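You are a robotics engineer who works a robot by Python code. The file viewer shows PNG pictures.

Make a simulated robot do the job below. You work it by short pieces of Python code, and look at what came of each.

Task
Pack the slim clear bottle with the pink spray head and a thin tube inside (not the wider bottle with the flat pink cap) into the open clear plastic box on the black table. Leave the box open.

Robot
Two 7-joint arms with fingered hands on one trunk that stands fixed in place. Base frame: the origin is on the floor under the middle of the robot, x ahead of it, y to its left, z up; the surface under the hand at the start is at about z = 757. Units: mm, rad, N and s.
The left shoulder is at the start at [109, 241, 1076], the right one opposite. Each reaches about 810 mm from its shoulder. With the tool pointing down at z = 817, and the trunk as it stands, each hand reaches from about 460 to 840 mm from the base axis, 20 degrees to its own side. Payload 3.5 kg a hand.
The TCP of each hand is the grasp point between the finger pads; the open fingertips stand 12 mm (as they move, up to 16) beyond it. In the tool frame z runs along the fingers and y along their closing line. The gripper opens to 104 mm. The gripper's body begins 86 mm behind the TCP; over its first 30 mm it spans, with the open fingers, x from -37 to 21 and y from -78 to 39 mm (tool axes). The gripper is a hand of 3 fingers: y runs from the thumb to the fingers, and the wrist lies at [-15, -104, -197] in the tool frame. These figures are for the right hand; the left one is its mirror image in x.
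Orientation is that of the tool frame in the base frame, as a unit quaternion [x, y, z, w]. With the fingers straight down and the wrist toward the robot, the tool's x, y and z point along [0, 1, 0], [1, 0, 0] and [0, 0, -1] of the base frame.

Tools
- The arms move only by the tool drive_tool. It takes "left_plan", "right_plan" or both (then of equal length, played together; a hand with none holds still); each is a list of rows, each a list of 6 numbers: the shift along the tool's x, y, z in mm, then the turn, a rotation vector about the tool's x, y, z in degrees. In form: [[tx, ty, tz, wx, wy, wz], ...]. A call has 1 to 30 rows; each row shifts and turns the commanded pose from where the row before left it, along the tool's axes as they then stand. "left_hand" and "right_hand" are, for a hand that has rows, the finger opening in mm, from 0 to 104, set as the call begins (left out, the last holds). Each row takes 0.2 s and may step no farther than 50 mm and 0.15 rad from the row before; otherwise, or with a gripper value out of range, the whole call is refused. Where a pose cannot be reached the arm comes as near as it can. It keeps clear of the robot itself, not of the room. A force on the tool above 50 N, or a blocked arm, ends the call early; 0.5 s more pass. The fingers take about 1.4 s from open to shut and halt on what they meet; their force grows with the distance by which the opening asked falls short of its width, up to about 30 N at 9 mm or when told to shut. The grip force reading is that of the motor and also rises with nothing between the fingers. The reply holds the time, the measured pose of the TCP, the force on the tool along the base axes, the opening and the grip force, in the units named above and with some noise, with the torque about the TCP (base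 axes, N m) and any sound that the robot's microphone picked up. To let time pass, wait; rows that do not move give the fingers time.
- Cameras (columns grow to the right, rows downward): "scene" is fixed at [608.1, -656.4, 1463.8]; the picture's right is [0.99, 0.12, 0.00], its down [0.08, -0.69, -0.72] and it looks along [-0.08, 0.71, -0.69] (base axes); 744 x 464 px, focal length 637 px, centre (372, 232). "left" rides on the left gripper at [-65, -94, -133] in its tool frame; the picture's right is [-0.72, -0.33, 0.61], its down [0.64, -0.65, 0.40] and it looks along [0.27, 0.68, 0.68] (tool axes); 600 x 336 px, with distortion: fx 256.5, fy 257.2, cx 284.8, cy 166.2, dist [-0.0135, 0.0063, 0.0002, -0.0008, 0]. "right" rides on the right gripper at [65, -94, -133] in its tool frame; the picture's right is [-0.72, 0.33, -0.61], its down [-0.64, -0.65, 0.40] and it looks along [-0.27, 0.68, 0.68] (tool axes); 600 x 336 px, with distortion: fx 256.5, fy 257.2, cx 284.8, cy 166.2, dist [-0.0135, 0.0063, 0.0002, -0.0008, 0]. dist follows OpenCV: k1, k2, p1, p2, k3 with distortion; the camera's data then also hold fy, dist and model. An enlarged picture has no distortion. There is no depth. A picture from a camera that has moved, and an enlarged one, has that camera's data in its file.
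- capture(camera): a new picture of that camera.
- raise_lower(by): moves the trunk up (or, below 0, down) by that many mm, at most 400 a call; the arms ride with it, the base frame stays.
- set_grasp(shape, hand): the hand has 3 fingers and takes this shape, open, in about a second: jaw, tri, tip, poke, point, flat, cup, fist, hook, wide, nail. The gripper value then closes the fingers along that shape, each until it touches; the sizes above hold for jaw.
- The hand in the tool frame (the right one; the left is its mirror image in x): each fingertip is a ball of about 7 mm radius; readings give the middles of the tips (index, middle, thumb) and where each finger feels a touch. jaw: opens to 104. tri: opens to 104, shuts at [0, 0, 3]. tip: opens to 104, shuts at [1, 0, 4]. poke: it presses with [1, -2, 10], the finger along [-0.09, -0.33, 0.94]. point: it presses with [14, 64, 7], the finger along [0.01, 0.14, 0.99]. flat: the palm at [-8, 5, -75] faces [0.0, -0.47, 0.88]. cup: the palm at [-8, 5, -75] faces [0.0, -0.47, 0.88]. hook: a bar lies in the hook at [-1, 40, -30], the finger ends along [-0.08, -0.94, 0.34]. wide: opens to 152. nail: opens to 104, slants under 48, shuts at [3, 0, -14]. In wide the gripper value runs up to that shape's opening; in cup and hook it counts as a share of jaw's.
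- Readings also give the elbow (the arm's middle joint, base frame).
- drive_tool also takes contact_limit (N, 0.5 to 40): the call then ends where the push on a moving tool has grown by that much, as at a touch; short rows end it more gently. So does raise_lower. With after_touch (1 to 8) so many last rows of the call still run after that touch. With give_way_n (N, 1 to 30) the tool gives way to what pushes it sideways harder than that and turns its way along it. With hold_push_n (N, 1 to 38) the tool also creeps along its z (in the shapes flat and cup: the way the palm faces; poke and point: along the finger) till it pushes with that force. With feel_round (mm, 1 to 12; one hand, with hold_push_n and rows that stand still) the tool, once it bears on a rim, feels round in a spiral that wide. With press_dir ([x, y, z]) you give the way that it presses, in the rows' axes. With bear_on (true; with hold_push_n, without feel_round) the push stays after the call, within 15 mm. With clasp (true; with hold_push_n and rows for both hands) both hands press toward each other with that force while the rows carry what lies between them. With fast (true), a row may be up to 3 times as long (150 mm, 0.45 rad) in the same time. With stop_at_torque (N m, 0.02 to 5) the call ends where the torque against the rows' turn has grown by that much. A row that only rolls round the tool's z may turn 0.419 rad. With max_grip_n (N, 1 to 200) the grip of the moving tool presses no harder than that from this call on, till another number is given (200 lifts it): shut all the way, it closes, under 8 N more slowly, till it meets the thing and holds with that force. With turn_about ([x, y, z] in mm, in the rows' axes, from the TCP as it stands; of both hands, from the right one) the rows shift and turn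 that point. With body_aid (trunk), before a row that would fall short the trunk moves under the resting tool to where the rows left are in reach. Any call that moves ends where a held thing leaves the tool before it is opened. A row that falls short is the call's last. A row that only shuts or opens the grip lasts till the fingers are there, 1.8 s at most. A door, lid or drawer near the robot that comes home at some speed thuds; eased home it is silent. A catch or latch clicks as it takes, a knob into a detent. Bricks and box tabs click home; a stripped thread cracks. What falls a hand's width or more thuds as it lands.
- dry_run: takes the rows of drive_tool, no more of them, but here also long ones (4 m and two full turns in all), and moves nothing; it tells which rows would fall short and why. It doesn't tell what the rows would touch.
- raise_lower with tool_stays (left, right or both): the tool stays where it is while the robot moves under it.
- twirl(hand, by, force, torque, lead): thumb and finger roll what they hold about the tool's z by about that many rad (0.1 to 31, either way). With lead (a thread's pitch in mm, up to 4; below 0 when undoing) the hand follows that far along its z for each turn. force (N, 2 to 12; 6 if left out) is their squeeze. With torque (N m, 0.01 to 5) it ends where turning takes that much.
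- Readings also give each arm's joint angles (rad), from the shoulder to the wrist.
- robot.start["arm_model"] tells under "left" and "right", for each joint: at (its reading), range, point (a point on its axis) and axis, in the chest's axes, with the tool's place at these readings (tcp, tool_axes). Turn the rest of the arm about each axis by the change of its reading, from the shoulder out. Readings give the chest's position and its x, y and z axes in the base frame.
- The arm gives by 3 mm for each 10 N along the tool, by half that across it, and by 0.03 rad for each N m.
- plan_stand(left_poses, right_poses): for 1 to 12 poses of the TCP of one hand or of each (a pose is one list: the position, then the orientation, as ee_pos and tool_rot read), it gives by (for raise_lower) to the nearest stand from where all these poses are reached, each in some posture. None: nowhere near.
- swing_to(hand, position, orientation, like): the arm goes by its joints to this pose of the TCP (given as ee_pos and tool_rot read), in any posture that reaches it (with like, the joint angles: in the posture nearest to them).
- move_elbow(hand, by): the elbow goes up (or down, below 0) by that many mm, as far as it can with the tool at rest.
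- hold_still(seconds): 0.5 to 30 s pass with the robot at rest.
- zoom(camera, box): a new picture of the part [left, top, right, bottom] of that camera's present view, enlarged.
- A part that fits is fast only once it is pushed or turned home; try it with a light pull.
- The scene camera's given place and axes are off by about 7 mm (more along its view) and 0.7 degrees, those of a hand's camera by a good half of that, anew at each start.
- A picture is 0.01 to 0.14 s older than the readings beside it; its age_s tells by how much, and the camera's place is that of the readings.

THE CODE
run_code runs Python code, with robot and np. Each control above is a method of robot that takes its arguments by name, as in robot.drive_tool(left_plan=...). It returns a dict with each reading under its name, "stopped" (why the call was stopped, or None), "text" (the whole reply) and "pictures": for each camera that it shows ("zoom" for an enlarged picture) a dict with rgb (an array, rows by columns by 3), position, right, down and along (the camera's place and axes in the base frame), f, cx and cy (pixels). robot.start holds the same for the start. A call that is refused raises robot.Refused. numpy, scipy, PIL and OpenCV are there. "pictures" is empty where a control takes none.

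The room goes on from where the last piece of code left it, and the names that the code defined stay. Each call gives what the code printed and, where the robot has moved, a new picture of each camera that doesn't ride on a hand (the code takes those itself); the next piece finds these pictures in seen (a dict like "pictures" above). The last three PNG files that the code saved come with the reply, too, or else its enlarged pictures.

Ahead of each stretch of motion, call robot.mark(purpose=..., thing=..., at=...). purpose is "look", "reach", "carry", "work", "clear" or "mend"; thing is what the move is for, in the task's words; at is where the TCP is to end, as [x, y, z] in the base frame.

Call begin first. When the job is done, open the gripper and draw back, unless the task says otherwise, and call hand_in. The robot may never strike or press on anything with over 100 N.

Request:
begin()

```text
The code runs in /workdir/runs/start0.
clock: 0.0
left_ee_pos: [463.8, 112.1, 1012.4]
left_tool_rot: [0.707, 0.708, 0.0, 0.0]
left_ft_force: [0.1, 0.3, -0.1]
left_wrist_torque: [-0.04, 0.04, 0.01]
left_finger_gap: 103.5
left_finger_force: 0.1
left_shape: jaw
left_fingertips: [[-6.0, 58.4, 3.1], [10.6, 58.6, 4.1], [0.5, -59.0, 1.9]]
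left_joint angles: [1.81, 0.553, -1.03, 2.234, 1.201, -2.011, 1.445]
left_elbow: [378.8, 377.2, 1088.0]
right_ee_pos: [502.8, -295.2, 1106.3]
right_tool_rot: [0.708, 0.707, 0.0, 0.0]
right_ft_force: [-0.3, 0.6, -0.8]
right_wrist_torque: [-0.01, 0.02, -0.01]
right_finger_gap: 103.6
right_finger_force: 0.0
right_shape: jaw
right_fingertips: [[5.6, 58.1, 3.6], [-10.6, 58.5, 3.4], [-0.1, -59.2, 2.0]]
right_joint angles: [1.801, 0.927, -0.672, 1.948, -1.829, 2.005, -2.356]
right_elbow: [306.3, -473.3, 1094.2]
trunk travel left (down, up): [-175.0, 579.0]
chest position: [90.8, -0.1, 1080.7]
chest axes: [[0.9685, 0.0, -0.2489], [0.0, 1.0, 0.0], [0.2489, 0.0, 0.9685]]
at 0 s; pictures: scene
```

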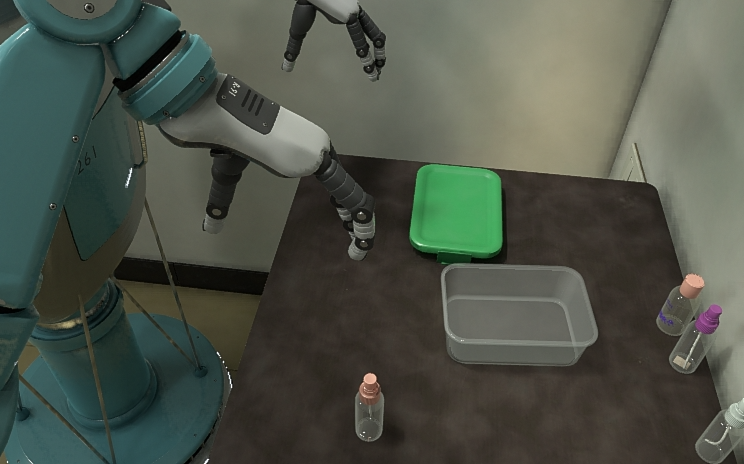

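```python
from PIL import Image
import json
print({k:(v if k not in('pictures','text') else None) for k,v in robot.start.items()})
def save(p,name,scale=1):
    im=Image.fromarray(p['rgb'])
    if scale!=1: im=im.resize((int(im.width*scale),int(im.height*scale)),Image.LANCZOS)
    im.save(name)
def info(p): return {k:v for k,v in p.items() if k!='rgb'}
sc=robot.start['pictures']['scene']; print(info(sc))
z1=robot.zoom(camera='scene',box=[320,360,420,455])['pictures']['zoom']; print(info(z1), z1['rgb'].shape)
save(z1,'z1.png')
z2=robot.zoom(camera='scene',box=[630,260,744,464])['pictures']['zoom']; save(z2,'z2.png')
r0=robot.capture(camera='right')['pictures']['right']; save(r0,'r0.png',2); print(info(r0))
```

```text
{'stopped': None, 'text': None, 'clock': 0.0, 'left_ee_pos': [463.8, 112.1, 1012.4], 'left_tool_rot': [0.707, 0.708, 0.0, 0.0], 'left_ft_force': [0.1, 0.3, -0.1], 'left_wrist_torque': [-0.04, 0.04, 0.01], 'left_finger_gap': 103.5, 'left_finger_force': 0.1, 'left_shape': 'jaw', 'left_fingertips': [[-6.0, 58.4, 3.1], [10.6, 58.6, 4.1], [0.5, -59.0, 1.9]], 'left_joint angles': [1.81, 0.553, -1.03, 2.234, 1.201, -2.011, 1.445], 'left_elbow': [378.8, 377.2, 1088.0], 'right_ee_pos': [502.8, -295.2, 1106.3], 'right_tool_rot': [0.708, 0.707, 0.0, 0.0], 'right_ft_force': [-0.3, 0.6, -0.8], 'right_wrist_torque': [-0.01, 0.02, -0.01], 'right_finger_gap': 103.6, 'right_finger_force': 0.0, 'right_shape': 'jaw', 'right_fingertips': [[5.6, 58.1, 3.6], [-10.6, 58.5, 3.4], [-0.1, -59.2, 2.0]], 'right_joint angles': [1.801, 0.927, -0.672, 1.948, -1.829, 2.005, -2.356], 'right_elbow': [306.3, -473.3, 1094.2], 'trunk travel left (down, up)': [-175.0, 579.0], 'chest position': [90.8, -0.1, 1080.7], 'chest axes': [[0.9685, 0.0, -0.2489], [0.0, 1.0, 0.0], [0.2489, 0.0, 0.9685]],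 'pictures': None, 'arm_model': {'left': {'at': [1.81078, 0.55362, -1.02922, 2.23437, 1.20096, -2.0101, 1.44531], 'range': [[-1.15192, 2.96706], [-0.40143, 2.56563], [-2.56563, 2.56563], [0.03491, 2.51327], [-2.86234, 2.86234], [-2.00713, 2.00713], [-3.00197, 3.00197]], 'point': [[20.0, 173.5, 0.0], [20.0, 240.5, 0.0], [94.8, 288.1, 18.3], [278.3, 378.1, 78.4], [279.3, 297.1, 125.3], [230.0, 127.1, 192.4], [272.9, 127.1, 158.0]], 'axis': [[0.0, -1.0, 0.0], [-0.2376, 0.0, 0.9714], [-0.8263, -0.5258, -0.2021], [0.4669, -0.4385, -0.768], [0.2607, 0.8981, -0.3543], [-0.6192, -0.126, -0.7751], [-0.7813, -0.0005, 0.6242]], 'slides': [False, False, False, False, False, False, False], 'tcp': [380.1, 112.1, 27.2], 'tool_axes': [[-0.0009, 1.0, -0.0003], [0.9687, 0.0009, 0.2483], [0.2483, -0.0001, -0.9687]]}, 'right': {'at': [1.80118, 0.92694, -0.67178, 1.94726, -1.82963, 2.00626, -2.35585], 'range': [[-1.15192, 2.96706], [-0.40143, 2.56563], [-2.56563, 2.56563], [0.03491, 2.51327], [-2.86234, 2.86234], [-2.00713, 2.00713], [-3.00197, 3.00197]], 'point': [[20.0, -173.5, 0.0], [20.0, -240.5, 0.0], [72.9, -312.9, 12.4], [205.0, -471.0, 66.5], [230.1, -431.3, 147.5], [243.3, -309.9, 292.1], [286.3, -309.8, 257.8]], 'axis': [[0.0, -1.0, 0.0], [0.2284, 0.0, -0.9736], [0.5844, -0.7998, 0.1371], [-0.7516, -0.4698, 0.4629], [0.0696, 0.6414, 0.764], [-0.4417, 0.7065, -0.5529], [0.7816, 0.0005, -0.6237]], 'slides': [False, False, False, False, False, False, False], 'tcp': [393.5, -294.7, 127.1], 'tool_axes': [[-0.0007, 1.0, 0.0], [0.9685, 0.0007, 0.2489], [0.2489, 0.0001, -0.9685]]}}}
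{'position': array([ 608.1, -656.4, 1463.8]), 'right': array([0.9931, 0.1175, 0.    ]), 'down': array([ 0.0816, -0.6902, -0.719 ]), 'along': array([-0.0845,  0.714 , -0.695 ]), 'f': 637.4, 'cx': 372.0, 'cy': 232.0, 'age_s': 0.085}
{'position': array([ 608.1, -656.4, 1463.8]), 'right': array([0.9931, 0.1175, 0.    ]), 'down': array([ 0.0816, -0.6902, -0.719 ]), 'along': array([-0.0845,  0.714 , -0.695 ]), 'f': 3113.3, 'cx': 381.8, 'cy': -625.2, 'age_s': 0.085} (464, 744, 3)
{'position': array([ 409.4, -231.2, 1238.5]), 'right': array([ 0.3256, -0.7195,  0.6134]), 'down': array([-0.6518, -0.6407, -0.4057]), 'along': array([ 0.6849, -0.2678, -0.6776]), 'f': 256.5, 'cx': 284.8, 'cy': 166.2, 'fy': 257.2, 'dist': array([-0.0135,  0.0063,  0.0002, -0.0008,  0.    ]), 'model': 'radial', 'age_s': 0.094}
at 0 s; pictures: z1.png, z2.png, r0.png
```

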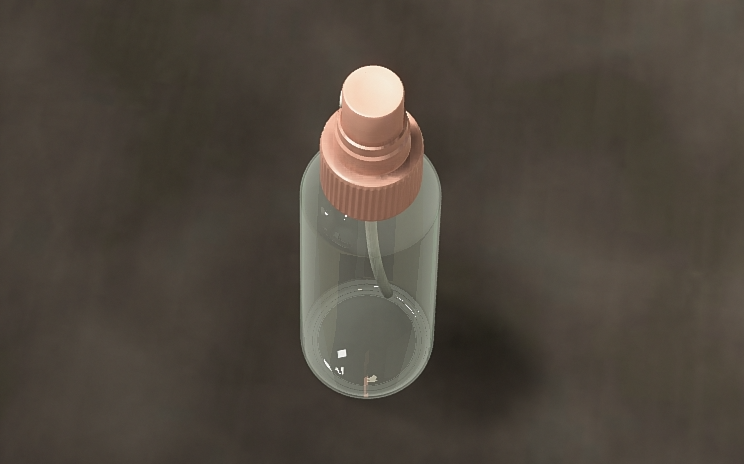

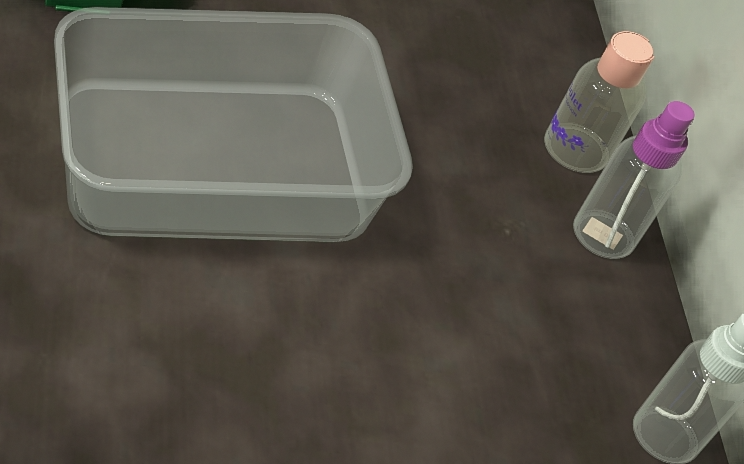

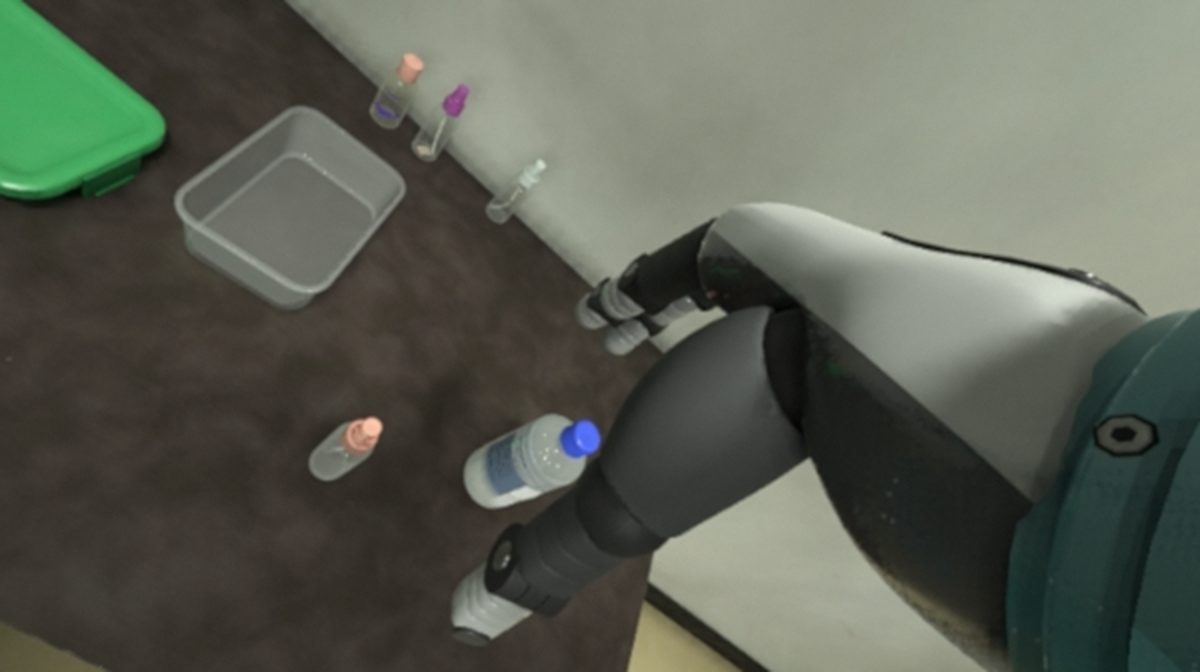

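```python
zb=robot.zoom(camera='scene',box=[425,245,615,375])['pictures']['zoom']; save(zb,'zb.png',2); print(info(zb))
zr=robot.zoom(camera='right',box=[135,190,215,250])['pictures']['zoom']; save(zr,'zr.png',2); print(info(zr),zr['rgb'].shape)
l0=robot.capture(camera='left')['pictures']['left']; save(l0,'l0.png',2); print(info(l0))
```

```text
{'position': array([ 608.1, -656.4, 1463.8]), 'right': array([0.9931, 0.1175, 0.    ]), 'down': array([ 0.0816, -0.6902, -0.719 ]), 'along': array([-0.0845,  0.714 , -0.695 ]), 'f': 2275.1, 'cx': -156.2, 'cy': -46.4, 'age_s': 0.085}
{'position': array([ 409.4, -231.2, 1238.5]), 'right': array([ 0.3256, -0.7195,  0.6134]), 'down': array([-0.6518, -0.6407, -0.4057]), 'along': array([ 0.6849, -0.2678, -0.6776]), 'f': 1415.7, 'cx': 907.3, 'cy': -131.2, 'age_s': 0.094} (332, 600, 3)
{'position': array([ 369.6,   47.3, 1144.3]), 'right': array([-0.327 , -0.7195, -0.6126]), 'down': array([-0.6541,  0.6402, -0.4029]), 'along': array([ 0.6821,  0.269 , -0.68  ]), 'f': 256.5, 'cx': 284.8, 'cy': 166.2, 'fy': 257.2, 'dist': array([-0.0135,  0.0063,  0.0002, -0.0008,  0.    ]), 'model': 'radial', 'age_s': 0.093}
at 0 s; pictures: zb.png, zr.png, l0.png
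```

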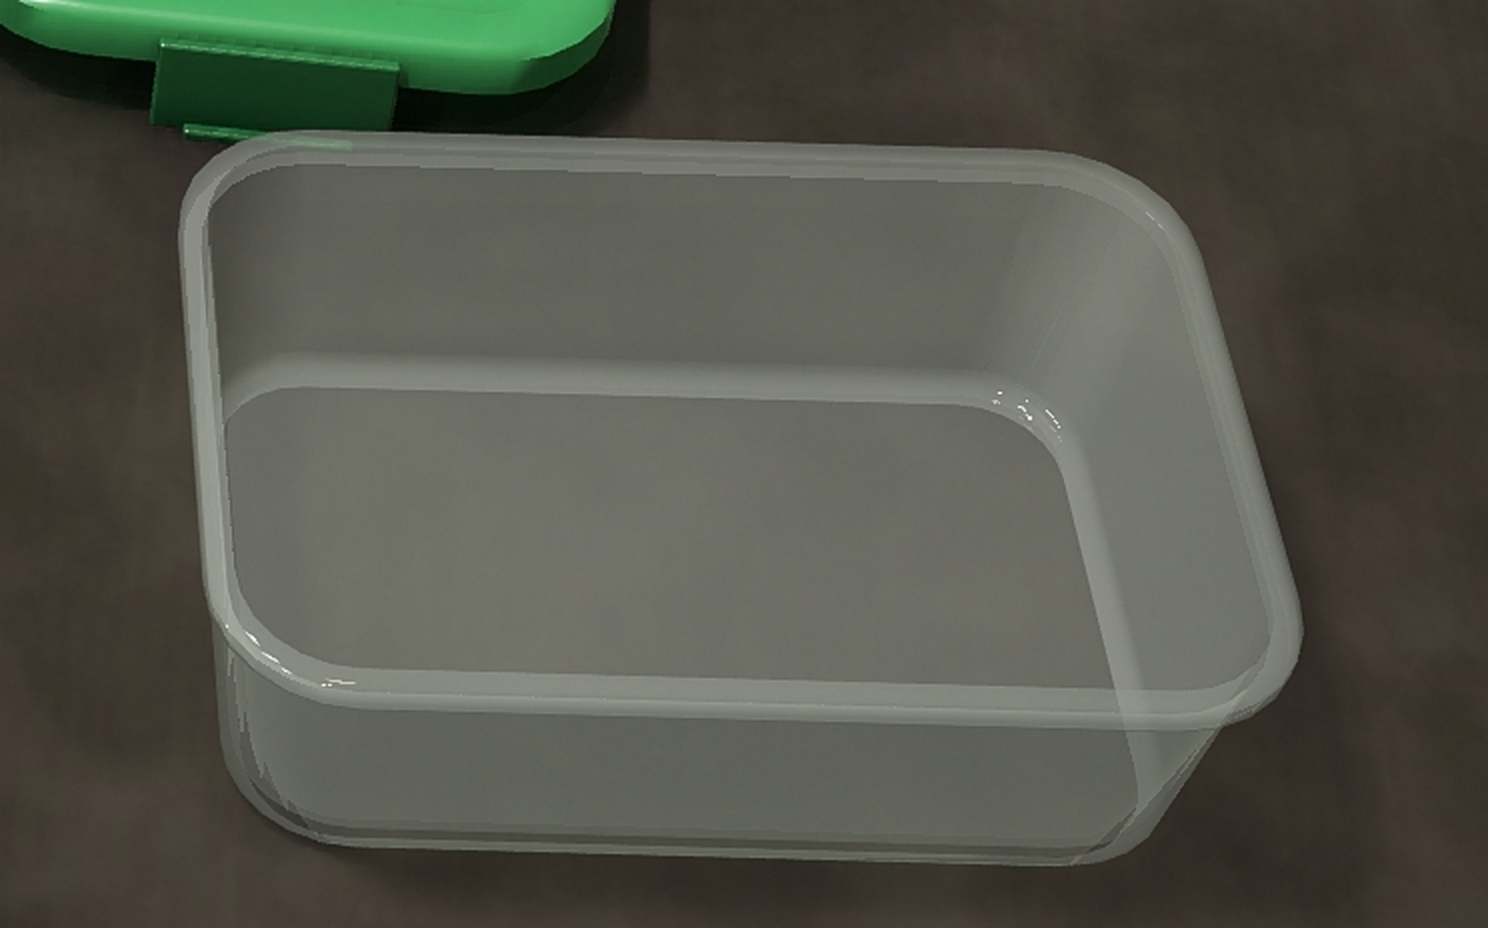

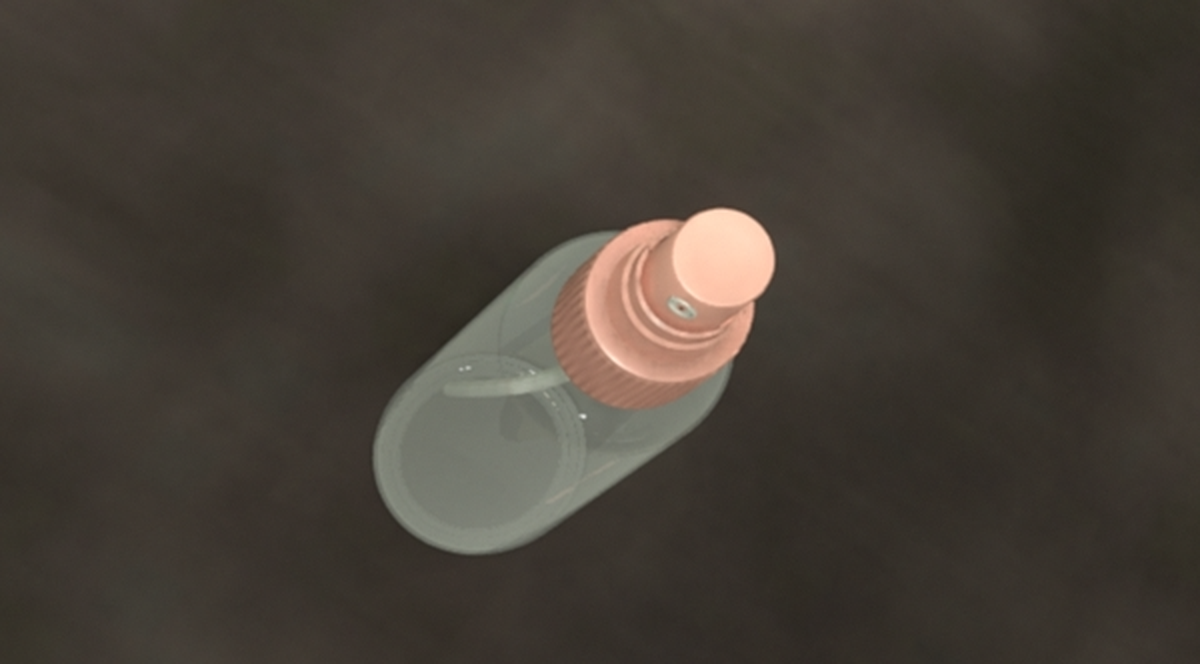

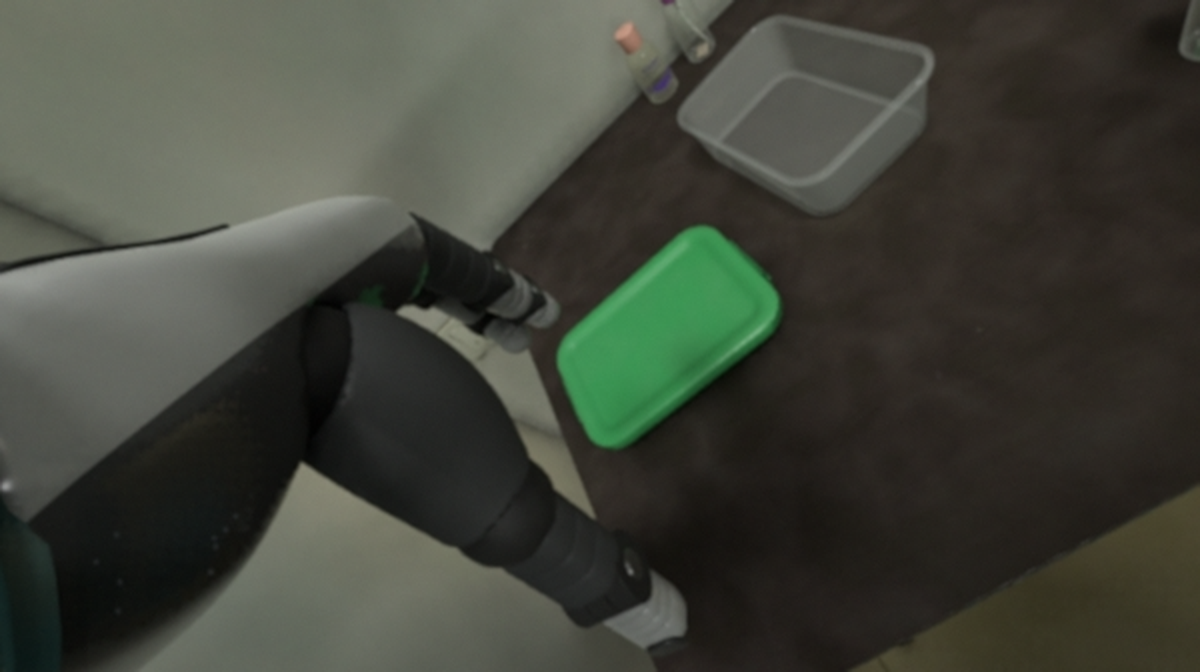

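```python
import cv2
def ray(p,u,v):
    if 'dist' in p and p.get('dist') is not None:
        K=np.array([[p['f'],0,p['cx']],[0,p['fy'],p['cy']],[0,0,1]])
        x,y=cv2.undistortPoints(np.array([[[u,v]]],float),K,np.array(p['dist']))[0,0]
    else:
        x,y=(u-p['cx'])/p['f'],(v-p['cy'])/p['f']
    d=np.array(p['along'])+x*np.array(p['right'])+y*np.array(p['down'])
    return np.array(p['position']),d/np.linalg.norm(d)
def onz(p,u,v,z):
    o,d=ray(p,u,v); return o+d*(z-o[2])/d[2]
def tri(*rs):
    A=np.zeros((3,3));b=np.zeros(3)
    for o,d in rs:
        M=np.eye(3)-np.outer(d,d);A+=M;b+=M@o
    X=np.linalg.solve(A,b)
    return X.round(1),[round(np.linalg.norm(np.cross(X-o,d)),1) for o,d in rs]
def proj(p,X):
    d=np.array(X)-p['position']; z=d@p['along']
    return np.array([p['cx']+p['f']*(d@p['right'])/z,p['cy']+p['f']*(d@p['down'])/z])
print('top',tri(ray(z1,372.5,91),ray(zr,723/2,257/2)))
print('base',tri(ray(z1,367.5,340),ray(zr,480/2,455/2)))
print(onz(z1,367.5,340,759),onz(zr,240,227.5,759))
print('water base',onz(r0,500/2,470/2,760), 'cap at', [onz(r0,583/2,437/2,z).round() for z in (900,930,960,990)])
zrb=robot.zoom(camera='right',box=[75,40,215,165])['pictures']['zoom']; save(zrb,'zrb.png',2); print(info(zrb))
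zlb=robot.zoom(camera='left',box=[330,0,480,115])['pictures']['zoom']; save(zlb,'zlb.png',2); print(info(zlb))
zw=robot.zoom(camera='right',box=[215,190,315,270])['pictures']['zoom']; save(zw,'zw.png',2)
```

```text
top (array([ 565.4, -273.6,  876.5]), [np.float64(5.5), np.float64(5.5)])
base (array([ 564.7, -274.3,  769. ]), [np.float64(6.1), np.float64(6.1)])
[ 559.14028361 -272.88176782  759.        ] [ 573.61344462 -271.99569151  759.        ]
water base [ 665.983212  -419.2368458  760.       ] cap at [array([ 665., -421.,  900.]), array([ 642., -404.,  930.]), array([ 619., -387.,  960.]), array([ 597., -370.,  990.])]
{'position': array([ 409.4, -231.2, 1238.5]), 'right': array([ 0.3256, -0.7195,  0.6134]), 'down': array([-0.6518, -0.6407, -0.4057]), 'along': array([ 0.6849, -0.2678, -0.6776]), 'f': 678.7, 'cx': 671.2, 'cy': 334.9, 'age_s': 0.094}
{'position': array([ 369.6,   47.3, 1144.3]), 'right': array([-0.327 , -0.7195, -0.6126]), 'down': array([-0.6541,  0.6402, -0.4029]), 'along': array([ 0.6821,  0.269 , -0.68  ]), 'f': 733.2, 'cx': -46.5, 'cy': 478.0, 'age_s': 0.093}
at 0 s; pictures: zrb.png, zlb.png, zw.png
```

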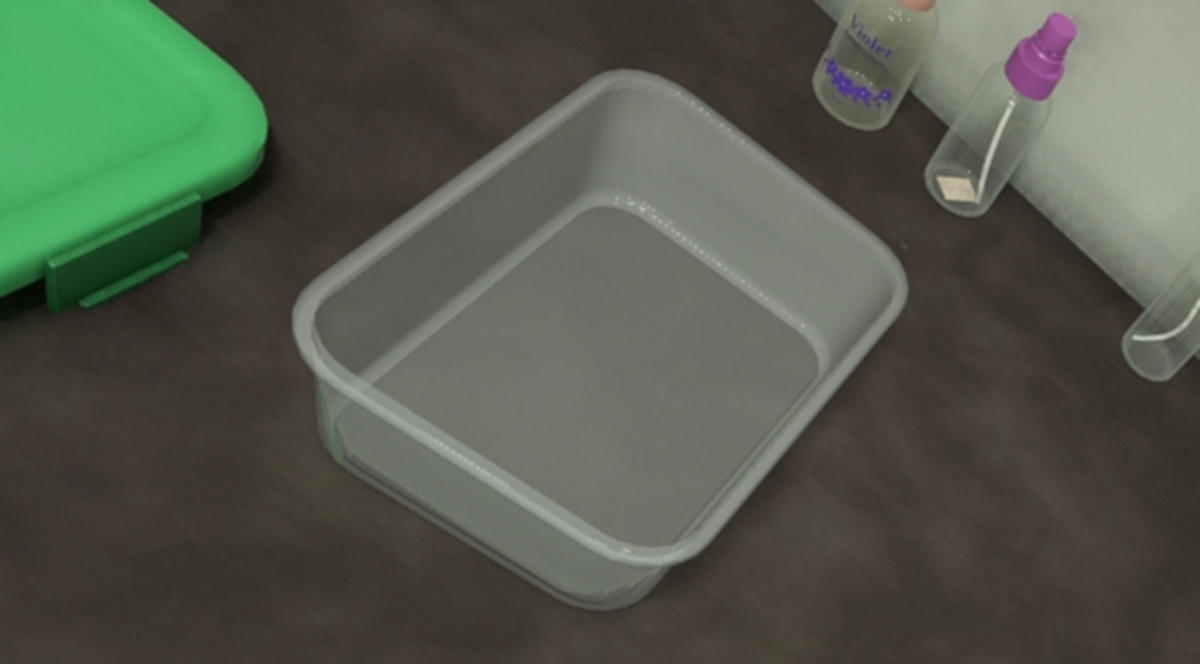

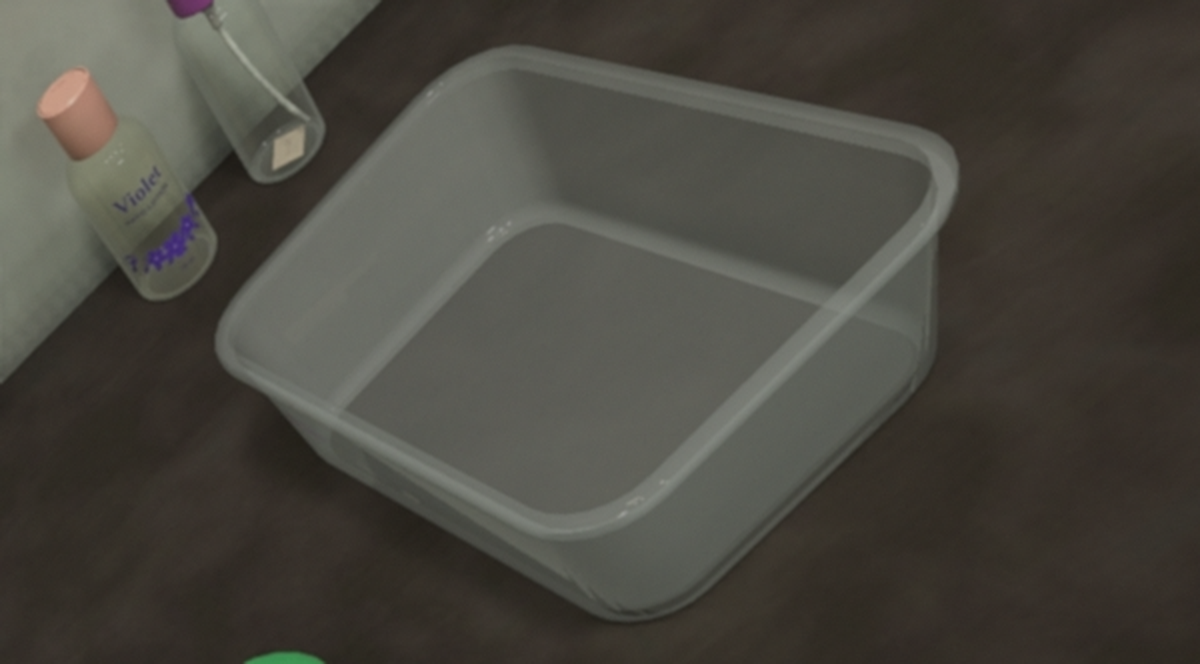

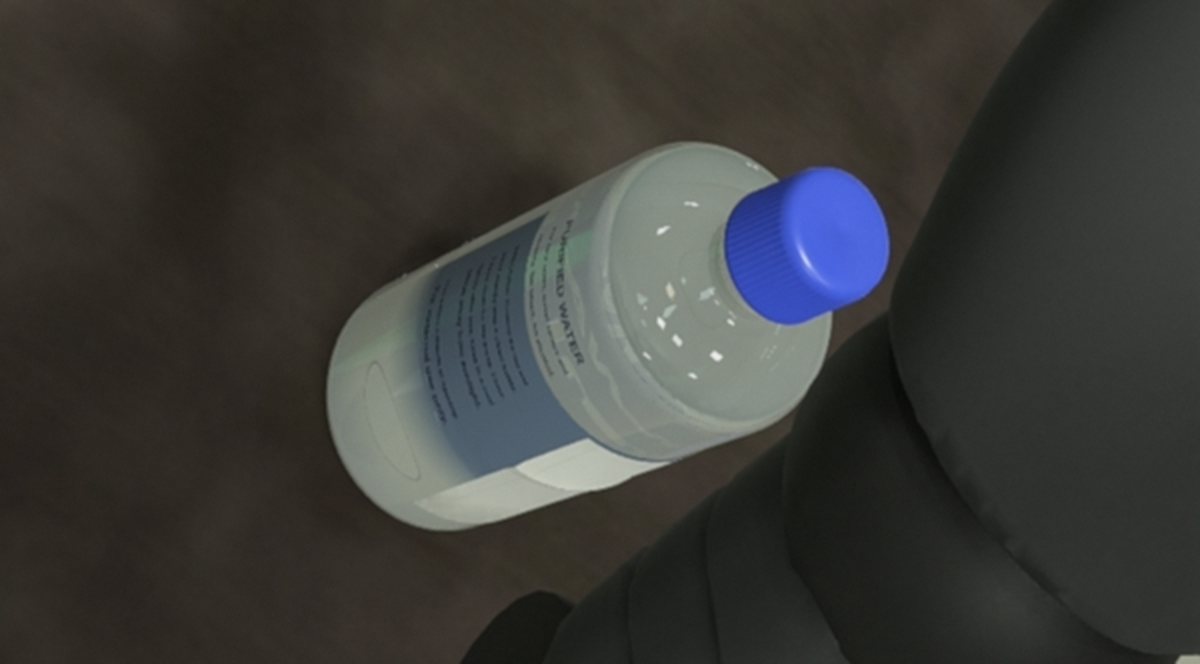

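```python
from scipy.optimize import least_squares
# outer rim outline points (2x pictures)
rim={'s':(zb,[(400,132),(700,141),(1000,150),(1150,185),(1220,325),(1280,540),(1303,630),(1270,700),(1100,724),(700,714),(400,706),(270,676),(203,580),(190,400),(178,240),(215,160)]),
'r':(zrb,[(625,68),(540,122),(440,190),(340,258),(293,322),(330,378),(420,437),(540,518),(640,566),(700,550),(780,455),(860,355),(908,290),(880,238),(790,168),(700,100)]),
'l':(zlb,[(515,45),(650,72),(800,103),(920,128),(958,180),(920,245),(800,360),(680,475),(570,538),(480,500),(350,432),(250,385),(216,340),(250,278),(330,185),(420,95)])}
def sdf(P,c,a,L,W,r):
    R=np.array([[np.cos(a),np.sin(a)],[-np.sin(a),np.cos(a)]])
    q=np.abs((P[:,:2]-c)@R.T)-np.array([L/2-r,W/2-r])
    return np.linalg.norm(np.maximum(q,0),axis=1)+np.minimum(q.max(1),0)-r
def fit(keys,zfix=None):
    def res(x):
        out=[]
        for k in keys:
            p,pts=rim[k]
            P=np.array([onz(p,u/2,v/2,x[6] if zfix is None else zfix) for u,v in pts])
            out+=list(sdf(P,x[:2],x[2],x[3],x[4],x[5]))
        return out
    s=least_squares(res,[740,-80,0,200,150,25,820]); return s.x.round(2),np.std(s.fun).round(2)
print('rl',fit('rl'));print('all',fit('srl'))
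for k in 'srl': print(k,fit(k,825))
# floor outlines
for nm,p,pts in [('s',zb,[(400,847),(1080,866),(222,760),(1150,838),(310,353),(1000,372)]),('r',zrb,[(322,440),(400,505),(600,610),(660,580)]),('l',zlb,[(330,462),(500,555),(635,620),(800,505),(935,355)])]:
    print(nm,[onz(p,u/2,v/2,760)[:2].round() for u,v in pts])
# bottle
for z in (757,769):
  print('dia',np.linalg.norm(onz(z1,301,340,z)-onz(z1,435,340,z)))
B=np.array([566,-273,757.])
for nm,v in [('top',91),('collar top front',186),('collar bottom front',221),('base front',398)]:
    pass
print('top dia',np.linalg.norm(onz(z1,341,91,875)-onz(z1,404,91,875)),'collar dia',np.linalg.norm(onz(z1,320,150,850)-onz(z1,424,150,850)), 'shoulder dia',np.linalg.norm(onz(z1,300,200,830)-onz(z1,441,200,830)))
b=onz(z1,367.5,345,760);print(b)
for h in range(0,130,10): print(h,proj(z1,[b[0],b[1],757+h]).round())
```

```text
rl (array([ 7.4317e+02, -9.9290e+01,  1.1000e-01,  1.9490e+02,  1.3223e+02,
        2.5910e+01,  8.1677e+02]), np.float64(1.02))
all (array([ 7.3800e+02, -1.0063e+02,  1.0000e-01,  1.9371e+02,  1.3273e+02,
        2.7070e+01,  8.1927e+02]), np.float64(3.35))
s (array([ 7.3135e+02, -1.0864e+02,  8.0000e-02,  1.9095e+02,  1.3419e+02,
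        2.6240e+01,  8.2000e+02]), np.float64(0.27))
r (array([ 7.3699e+02, -1.0179e+02,  1.1000e-01,  1.8946e+02,  1.2837e+02,
        2.3830e+01,  8.2000e+02]), np.float64(0.61))
l (array([ 7.3347e+02, -9.5630e+01,  1.0000e-01,  1.9154e+02,  1.3003e+02,
        2.6280e+01,  8.2000e+02]), np.float64(0.82))
s [array([ 681., -164.]), array([ 805., -154.]), array([ 648., -149.]), array([ 818., -146.]), array([663., -47.]), array([801., -36.])]
r [array([656., -61.]), array([654., -91.]), array([ 667., -157.]), array([ 691., -163.])]
l [array([800., -35.]), array([712., -45.]), array([658., -54.]), array([ 653., -104.]), array([ 663., -155.])]
dia 33.14309110380435
dia 32.580390066388404
top dia 13.848329196701869 collar dia 23.45986200525024 shoulder dia 32.41428624539606
[ 559.37153215 -274.75593841  760.        ]
0 [367. 351.]
10 [367. 331.]
20 [367. 310.]
30 [367. 289.]
40 [367. 267.]
50 [367. 245.]
60 [367. 222.]
70 [366. 199.]
80 [366. 176.]
90 [366. 152.]
100 [366. 128.]
110 [366. 103.]
120 [366.  78.]
at 0 s; pictures: none, as the robot has not moved
```

```python
from scipy.spatial.transform import Rotation as Rot, Slerp
def frame(y,z):
    y=np.array(y,float);z=np.array(z,float);z/=np.linalg.norm(z);y-=z*(y@z);y/=np.linalg.norm(y)
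    return Rot.from_matrix(np.column_stack([np.cross(y,z),y,z]))
def Rpick(phi,t):
    phi,t=np.radians([phi,t])
    return frame([np.sin(phi),-np.cos(phi),0],[np.cos(phi)*np.cos(t),np.sin(phi)*np.cos(t),-np.sin(t)])
def Rplace(a,t):
    t=np.radians(t)
    return frame([-np.sin(a),np.cos(a),0],[np.cos(a)*np.sin(t),np.sin(a)*np.sin(t),-np.cos(t)])
def rows_from(p0,R0,poses):
    rows=[]
    for p,R in poses:
        rows.append(list(R0.inv().apply(np.array(p)-p0))+list(np.degrees((R0.inv()*R).as_rotvec())))
        p0,R0=np.array(p,float),R
    return [[float(x) for x in r] for r in rows]
S=robot.start
p0=np.array(S['right_ee_pos']);R0=Rot.from_quat(S['right_tool_rot'])
am=S['arm_model']['right']; Cp=np.array(S['chest position']); Cr=np.array(S['chest axes']).T
def fk(q):
    R=np.eye(3);t=np.zeros(3);pts=[]
    for i in range(7):
        a=np.array(am['axis'][i]);a/=np.linalg.norm(a);c=np.array(am['point'][i])
        pts.append(Cp+Cr@(R@c+t))
        Ri=Rot.from_rotvec(a*(q[i]-am['at'][i])).as_matrix()
        t=t+R@(c-Ri@c);R=R@Ri
    return Cp+Cr@(R@np.array(am['tcp'])+t),Rot.from_matrix(Cr@R@np.array(am['tool_axes']).T),pts
lo,hi=np.array(am['range']).T
def ik(p,R,q0):
    def res(q):
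        a,b,_=fk(q); return np.r_[a-p,200*(b.inv()*R).as_rotvec(),1.0*(q-q0)]
    s=least_squares(res,np.clip(q0,lo+1e-3,hi-1e-3),bounds=(lo,hi)); return s.x,np.linalg.norm(s.fun[:6])
def seg(pa,Ra,pb,Rb,n):
    sl=Slerp([0,1],Rot.concatenate([Ra,Rb]))
    return [(np.array(pa)+(np.array(pb)-pa)*s,sl(s)) for s in np.linspace(0,1,n+1)[1:]]
np.set_printoptions(precision=2,suppress=True,linewidth=150)
G=np.array([567,-273,805.]);PL=np.array([735,-100,778.])
for phi in (45,60,75,90):
    Rg=Rpick(phi,30);Rp=Rplace(0.1,30)
    pre=G-80*Rg.apply([0,0,1])
    way=[(pre,Rg),(G,Rg),(G+[0,0,80],Rg),(PL+[0,0,110],Rp),(PL,Rp)]
    q=np.array(am['at']);pa,Ra=p0,R0
    print('phi',phi)
    for pb,Rb in way:
        for p,R in seg(pa,Ra,pb,Rb,8): q,e=ik(p,R,q)
        pts=fk(q)[2];print('  ',q,round(e,1),pts[3].round(),pts[5].round());pa,Ra=pb,Rb
    print(robot.dry_run(right_plan=rows_from(p0,R0,way))['text'])
zh=robot.zoom(camera='scene',box=[180,120,400,275])['pictures']['zoom']; save(zh,'zh.png',2)
```

```text
phi 45
   [ 2.42  1.72 -2.57  2.3  -2.86  0.56 -0.73] 30.8 [  99. -541. 1039.] [ 327. -397.  965.]
   [ 0.13  0.48  0.01  2.15 -2.86  0.82 -1.66] 0.0 [ 106. -382.  808.] [ 367. -325.  891.]
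   [ 0.27  0.56  0.05  2.3  -2.77  1.1  -1.6 ] 0.0 [ 143. -402.  822.] [ 367. -325.  971.]
   [ 2.15  0.21 -2.57  0.91 -2.86 -0.7  -2.14] 11.5 [ 400. -288. 1149.] [ 656. -221. 1057.]
   [ 1.89  0.14 -2.56  0.71 -2.86 -0.68 -2.23] 0.0 [ 412. -267. 1073.] [ 660. -212.  956.]
right hand would fall short: row 1, 2, 3, 4, 5 (row 1: joint 5 at its end (1 is at the shoulder); short by 47.0 mm and 0.227 rad; another posture of the arm reaches the last pose; with body_aid the robot looks for a place from which the rows are in reach)
right fingertips at the last pose, as now bent (base frame): [[725.0, -42.0, 772.0], [740.0, -39.0, 780.0], [741.0, -158.0, 776.0]]
phi 60
   [ 2.37  1.64 -2.57  2.09 -2.86  0.17 -0.81] 11.7 [ 118. -543. 1052.] [ 355. -441.  945.]
   [ 0.34  1.14 -0.47  2.01 -2.83  0.38 -1.12] 0.0 [ 147. -510.  942.] [ 387. -375.  891.]
   [ 0.47  1.31 -0.46  2.16 -2.63  0.5  -1.1 ] 0.0 [ 155. -529.  994.] [ 387. -375.  971.]
   [ 2.15  0.21 -2.57  0.91 -2.86 -0.7  -2.14] 11.5 [ 400. -288. 1149.] [ 656. -221. 1057.]
   [ 1.89  0.14 -2.56  0.71 -2.86 -0.68 -2.23] 0.0 [ 412. -267. 1073.] [ 660. -212.  956.]
right hand would fall short: row 1, 2, 3, 4, 5 (row 1: joint 5 at its end (1 is at the shoulder); short by 21.0 mm and 0.087 rad; another posture of the arm reaches the last pose; with body_aid the robot looks for a place from which the rows are in reach)
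right fingertips at the last pose, as now bent (base frame): [[725.0, -42.0, 772.0], [740.0, -39.0, 780.0], [741.0, -158.0, 776.0]]
phi 75
   [ 0.24  1.36 -0.29  1.79 -0.85  0.34 -3.  ] 0.0 [ 137. -534. 1005.] [ 402. -485.  931.]
   [ 0.64  1.24 -0.78  1.82 -1.38  0.17 -2.53] 0.0 [ 173. -519.  975.] [ 420. -418.  891.]
   [ 0.79  1.37 -0.77  1.96 -1.59  0.28 -2.15] 0.0 [ 169. -532. 1017.] [ 420. -418.  971.]
   [ 2.15  0.21 -2.57  0.91 -2.86 -0.7  -2.14] 11.5 [ 400. -288. 1149.] [ 656. -221. 1057.]
   [ 1.89  0.14 -2.56  0.71 -2.86 -0.68 -2.23] 0.0 [ 412. -267. 1073.] [ 660. -212.  956.]
right hand would fall short: row 4, 5 (row 4: joint 7 at its end (1 is at the shoulder); short by 173.0 mm and 1.658 rad; another posture of the arm reaches the last pose; with body_aid the robot looks for a place from which the rows are in reach)
right fingertips at the last pose, as now bent (base frame): [[725.0, -42.0, 772.0], [740.0, -39.0, 780.0], [741.0, -158.0, 776.0]]
phi 90
   [ 0.52  0.84  0.04  1.45 -1.35  1.14 -3.  ] 0.1 [ 191. -466.  890.] [ 463. -521.  931.]
   [ 0.46  0.74 -0.05  1.57 -1.47  0.99 -2.93] 0.0 [ 184. -442.  862.] [ 463. -451.  891.]
   [ 0.54  0.84 -0.03  1.71 -1.48  1.04 -2.7 ] 0.0 [ 195. -465.  890.] [ 463. -451.  971.]
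   [ 2.15  0.21 -2.57  0.91 -2.86 -0.7  -2.14] 11.5 [ 400. -288. 1149.] [ 656. -221. 1057.]
   [ 1.89  0.14 -2.56  0.71 -2.86 -0.68 -2.23] 0.0 [ 412. -267. 1073.] [ 660. -212.  956.]
right hand would fall short: row 4, 5 (row 4: joint 7 at its end (1 is at the shoulder); short by 202.0 mm and 1.815 rad; another posture of the arm reaches the last pose; with body_aid the robot looks for a place from which the rows are in reach)
right fingertips at the last pose, as now bent (base frame): [[725.0, -42.0, 772.0], [740.0, -39.0, 780.0], [741.0, -158.0, 776.0]]
at 0 s; pictures: scene, zh.png
```

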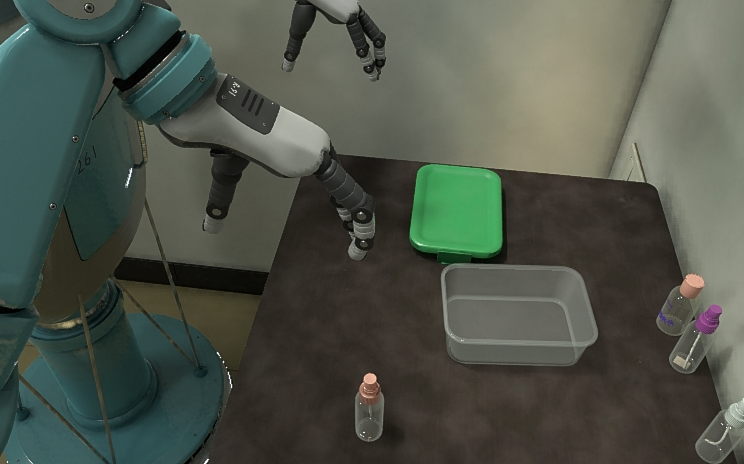

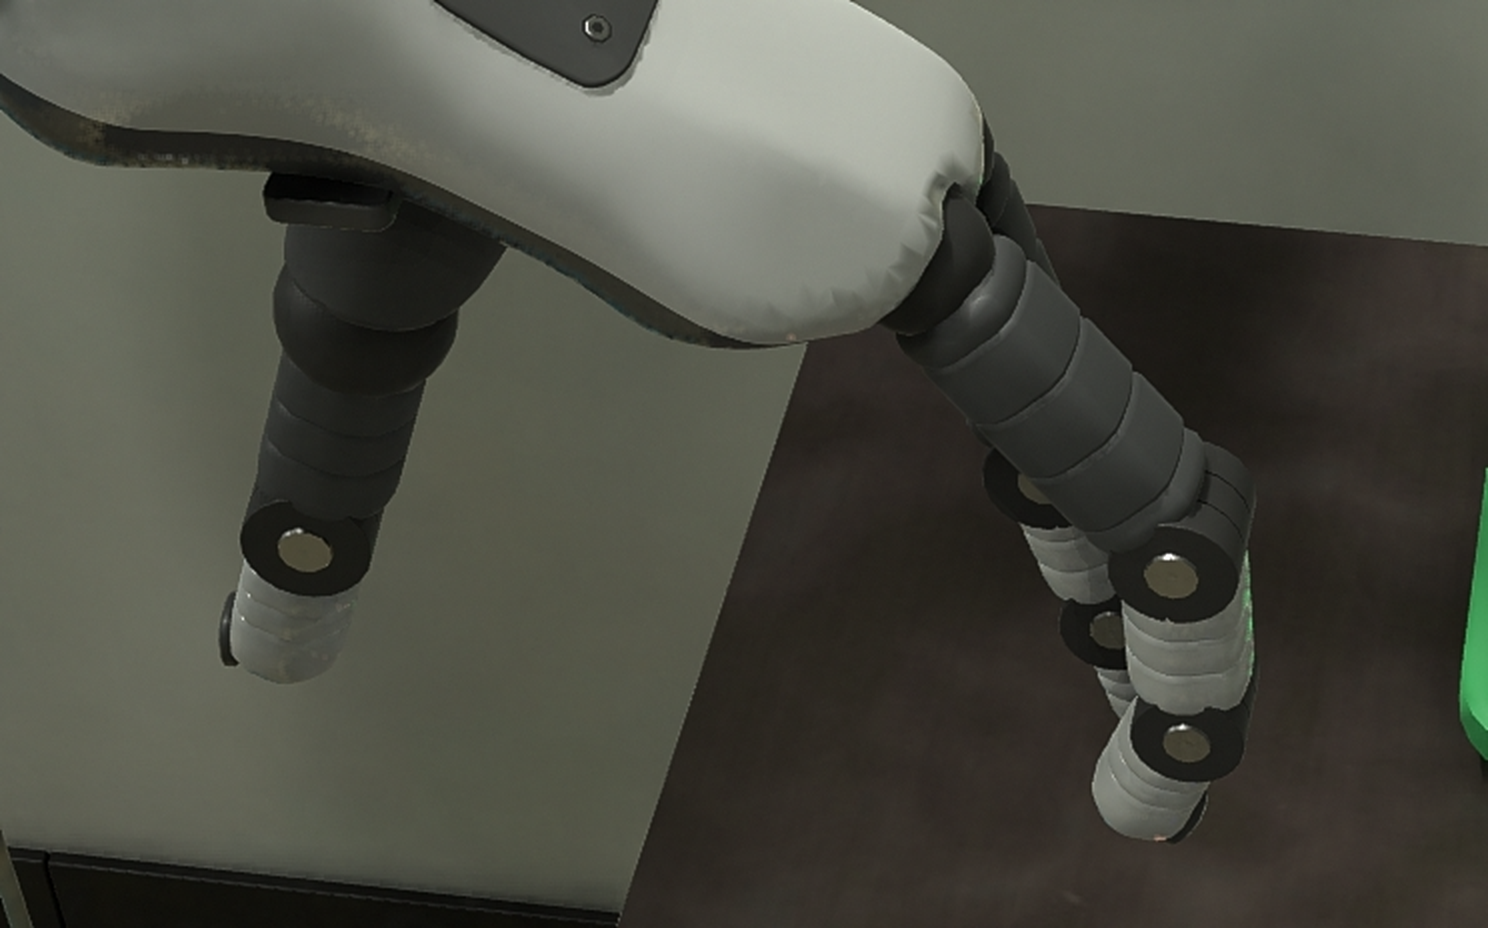

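```python
def wrap(a): return (a+np.pi)%(2*np.pi)-np.pi
def family(p,R,j3s=np.arange(-1.6,0.81,0.3)):
    out=[]
    for j3 in j3s:
        def full(x): return np.r_[x[:2],j3,x[2:]]
        def res(x):
            a,b,_=fk(full(x)); return np.r_[a-p,200*(b.inv()*R).as_rotvec()]
        s=least_squares(res,[0.8,0.7,1.5,-2.2,0.8,-2.0])
        q=full(s.x)
        if q[5]<0: q[4]+=np.pi;q[5]*=-1;q[6]+=np.pi
        q[4]=wrap(q[4]+2)-2;q[6]=wrap(q[6]+2)-2
        out.append((q,np.linalg.norm(s.fun),fk(q)[2][3]))
    return out
for nm,p,R in [('pick60',G,Rpick(60,30)),('pick75',G,Rpick(75,30)),('pick90',G,Rpick(90,30)),('place.1',PL,Rplace(0.1,30)),('place-.2',PL,Rplace(-0.2,30)),('place.1 t20',PL,Rplace(0.1,20)),('above',PL+[0,0,90],Rplace(0.1,30))]:
    print(nm)
    for q,e,el in family(p,R): print('  ',q,round(e,1),el.round())
```

```text
pick60
   [ 1.26  1.33 -1.6   2.01 -3.55  0.4  -0.14] 0.0 [ 193. -527. 1023.]
   [ 1.    1.33 -1.3   2.01 -3.43  0.38 -0.3 ] 0.0 [ 183. -527. 1008.]
   [ 0.74  1.3  -1.    2.01 -3.28  0.36 -0.51] 0.0 [ 173. -525.  991.]
   [ 0.5   1.23 -0.7   2.01 -3.06  0.36 -0.81] 0.0 [ 160. -519.  967.]
   [ 0.29  1.1  -0.4   2.01 -2.75  0.4  -1.24] 0.0 [ 142. -505.  931.]
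   [ 0.17  0.83 -0.1   2.01 -2.42  0.56 -1.8 ] 0.0 [ 122. -462.  869.]
   [ 0.2   0.4   0.2   2.01 -2.31  0.9  -2.29] 0.0 [ 123. -363.  799.]
   [ 0.35 -0.03  0.5   2.01 -2.4   1.25 -2.68] 0.0 [ 166. -246.  778.]
   [-1.25  1.88  0.8   2.01 -3.79  0.5   0.25] 0.0 [ 223. -521. 1064.]
pick75
   [ 1.31  1.32 -1.6   1.82  0.92  0.07 -4.68] 0.0 [ 199. -526. 1025.]
   [ 1.06  1.31 -1.3   1.82 -0.38  0.05 -3.43] 0.0 [ 190. -525. 1009.]
   [ 0.81  1.28 -1.    1.82 -1.19  0.1  -2.67] 0.0 [ 181. -523.  991.]
   [ 0.58  1.22 -0.7   1.82 -1.43  0.2  -2.5 ] 0.0 [ 170. -517.  968.]
   [ 0.39  1.09 -0.4   1.82 -1.58  0.36 -2.47] 0.0 [ 157. -503.  932.]
   [ 0.28  0.86 -0.1   1.82 -1.73  0.62 -2.51] 0.0 [ 145. -467.  877.]
   [ 0.3   0.49  0.2   1.82 -1.91  1.   -2.64] 0.0 [ 152. -389.  815.]
   [ 0.45  0.12  0.5   1.82 -2.14  1.38 -2.84] 0.0 [ 192. -291.  789.]
   [-1.23  1.9   0.8   1.82 -4.79  0.26 -5.12] 0.0 [ 228. -520. 1067.]
pick90
   [ 1.36  1.24 -1.6   1.57 -0.15  0.43 -3.69] 0.0 [ 223. -516. 1019.]
   [ 1.13  1.23 -1.3   1.57 -0.4   0.46 -3.51] 0.0 [ 213. -515. 1000.]
   [ 0.91  1.19 -1.    1.57 -0.64  0.5  -3.34] 0.0 [ 204. -512.  979.]
   [ 0.71  1.12 -0.7   1.57 -0.88  0.58 -3.17] 0.0 [ 195. -504.  953.]
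   [ 0.55  0.99 -0.4   1.57 -1.14  0.72 -3.03] 0.0 [ 186. -487.  917.]
   [ 0.46  0.78 -0.1   1.57 -1.42  0.94 -2.94] 0.0 [ 183. -451.  871.]
   [ 0.48  0.5   0.2   1.57 -1.71  1.25 -2.94] 0.0 [ 197. -389.  827.]
   [-1.06  2.1   0.5   1.57  0.86  0.57 -4.43] 0.0 [ 275. -494. 1093.]
   [-1.24  1.99  0.8   1.57  0.54  0.48 -4.22] 0.0 [ 253. -507. 1068.]
place.1
   [ 1.62  0.29 -1.6   0.71 -0.97  0.79 -4.9 ] 0.0 [ 401. -300. 1015.]
   [ 1.52  0.28 -1.3   0.71 -1.28  0.89 -4.84] 0.0 [ 396. -297.  994.]
   [ 1.43  0.24 -1.    0.71 -1.56  0.99 -4.82] 0.0 [ 392. -289.  975.]
   [ 1.35  0.17 -0.7   0.71 -1.84  1.1  -4.83] 0.0 [ 387. -275.  958.]
   [ 1.29  0.09 -0.4   0.71 -2.11  1.2  -4.88] 0.0 [ 384. -255.  947.]
   [ 1.27 -0.02 -0.1   0.71 -2.38  1.29 -4.96] 0.0 [ 382. -232.  941.]
   [ 1.27 -0.12  0.2   0.71 -2.65  1.36 -5.05] 0.0 [ 381. -209.  943.]
   [ 1.31 -0.22  0.5   0.71 -2.92  1.4   1.12] 0.0 [ 381. -188.  952.]
   [ 1.37 -0.3   0.8   0.71 -3.18  1.41  1.01] 0.0 [ 384. -171.  966.]
place-.2
   [ 1.61  0.38 -1.6   1.   -1.49  0.58 -4.17] 0.0 [ 395. -325. 1014.]
   [ 1.47  0.36 -1.3   1.   -1.73  0.72 -4.18] 0.0 [ 387. -321.  983.]
   [ 1.34  0.31 -1.    1.   -1.94  0.86 -4.23] 0.0 [ 379. -308.  954.]
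   [ 1.23  0.21 -0.7   1.   -2.15  1.   -4.32] 0.0 [ 371. -286.  928.]
   [ 1.16  0.09 -0.4   1.   -2.38  1.12 -4.44] 0.0 [ 363. -255.  910.]
   [ 1.12 -0.06 -0.1   1.   -2.61  1.22 -4.58] 0.0 [ 358. -218.  902.]
   [ 1.12 -0.22  0.2   1.   -2.86  1.29 -4.74] 0.0 [ 355. -181.  907.]
   [ 1.18 -0.36  0.5   1.   -3.09  1.31 -4.91] 0.0 [ 355. -148.  923.]
   [ 1.27 -0.47  0.8   1.   -3.31  1.3  -5.06] 0.0 [ 358. -124.  946.]
place.1 t20
   [ 1.64  0.04 -1.6   0.2  -0.86  1.09 -5.01] 7.0 [ 407. -224. 1020.]
   [ 1.61  0.04 -1.3   0.2  -1.17  1.11 -4.99] 7.0 [ 407. -224. 1020.]
   [ 1.59  0.03 -1.    0.2  -1.47  1.14 -4.98] 7.0 [ 407. -224. 1020.]
   [ 1.56  0.01 -0.7   0.2  -1.77  1.17 -4.98] 7.0 [ 407. -224. 1020.]
   [ 1.55 -0.02 -0.4   0.2  -2.07  1.2  -5.  ] 7.0 [ 407. -224. 1020.]
   [ 1.54 -0.05 -0.1   0.2  -2.36  1.23 -5.02] 7.0 [ 407. -224. 1020.]
   [ 1.54 -0.07  0.2   0.2  -2.65  1.25 -5.04] 6.9 [ 407. -224. 1020.]
   [ 1.55 -0.1   0.5   0.2  -2.94  1.26 -5.07] 6.9 [ 407. -224. 1020.]
   [ 1.57 -0.12  0.8   0.2  -3.23  1.26 -5.1 ] 6.9 [ 407. -224. 1020.]
above
   [ 1.78  0.36 -1.6   0.86 -1.02  0.88 -4.71] 0.0 [ 402. -320. 1063.]
   [ 1.66  0.35 -1.3   0.86 -1.31  0.99 -4.65] 0.0 [ 401. -317. 1036.]
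   [ 1.55  0.3  -1.    0.86 -1.58  1.11 -4.63] 0.0 [ 399. -306. 1012.]
   [ 1.46  0.22 -0.7   0.86 -1.85  1.24 -4.65] 0.0 [ 397. -288.  990.]
   [ 1.39  0.11 -0.4   0.86 -2.12  1.36 -4.71] 0.0 [ 395. -264.  974.]
   [ 1.36 -0.01 -0.1   0.86 -2.4   1.47 -4.8 ] 0.0 [ 393. -234.  967.]
   [ 1.37 -0.14  0.2   0.86 -2.68  1.55 -4.92] 0.0 [ 391. -204.  969.]
   [ 1.41 -0.26  0.5   0.86 -2.97  1.59 -5.05] 0.0 [ 391. -176.  981.]
   [ 1.49 -0.36  0.8   0.86 -3.25  1.6   1.11] 0.0 [ 390. -155.  999.]
at 0 s; pictures: none, as the robot has not moved
```

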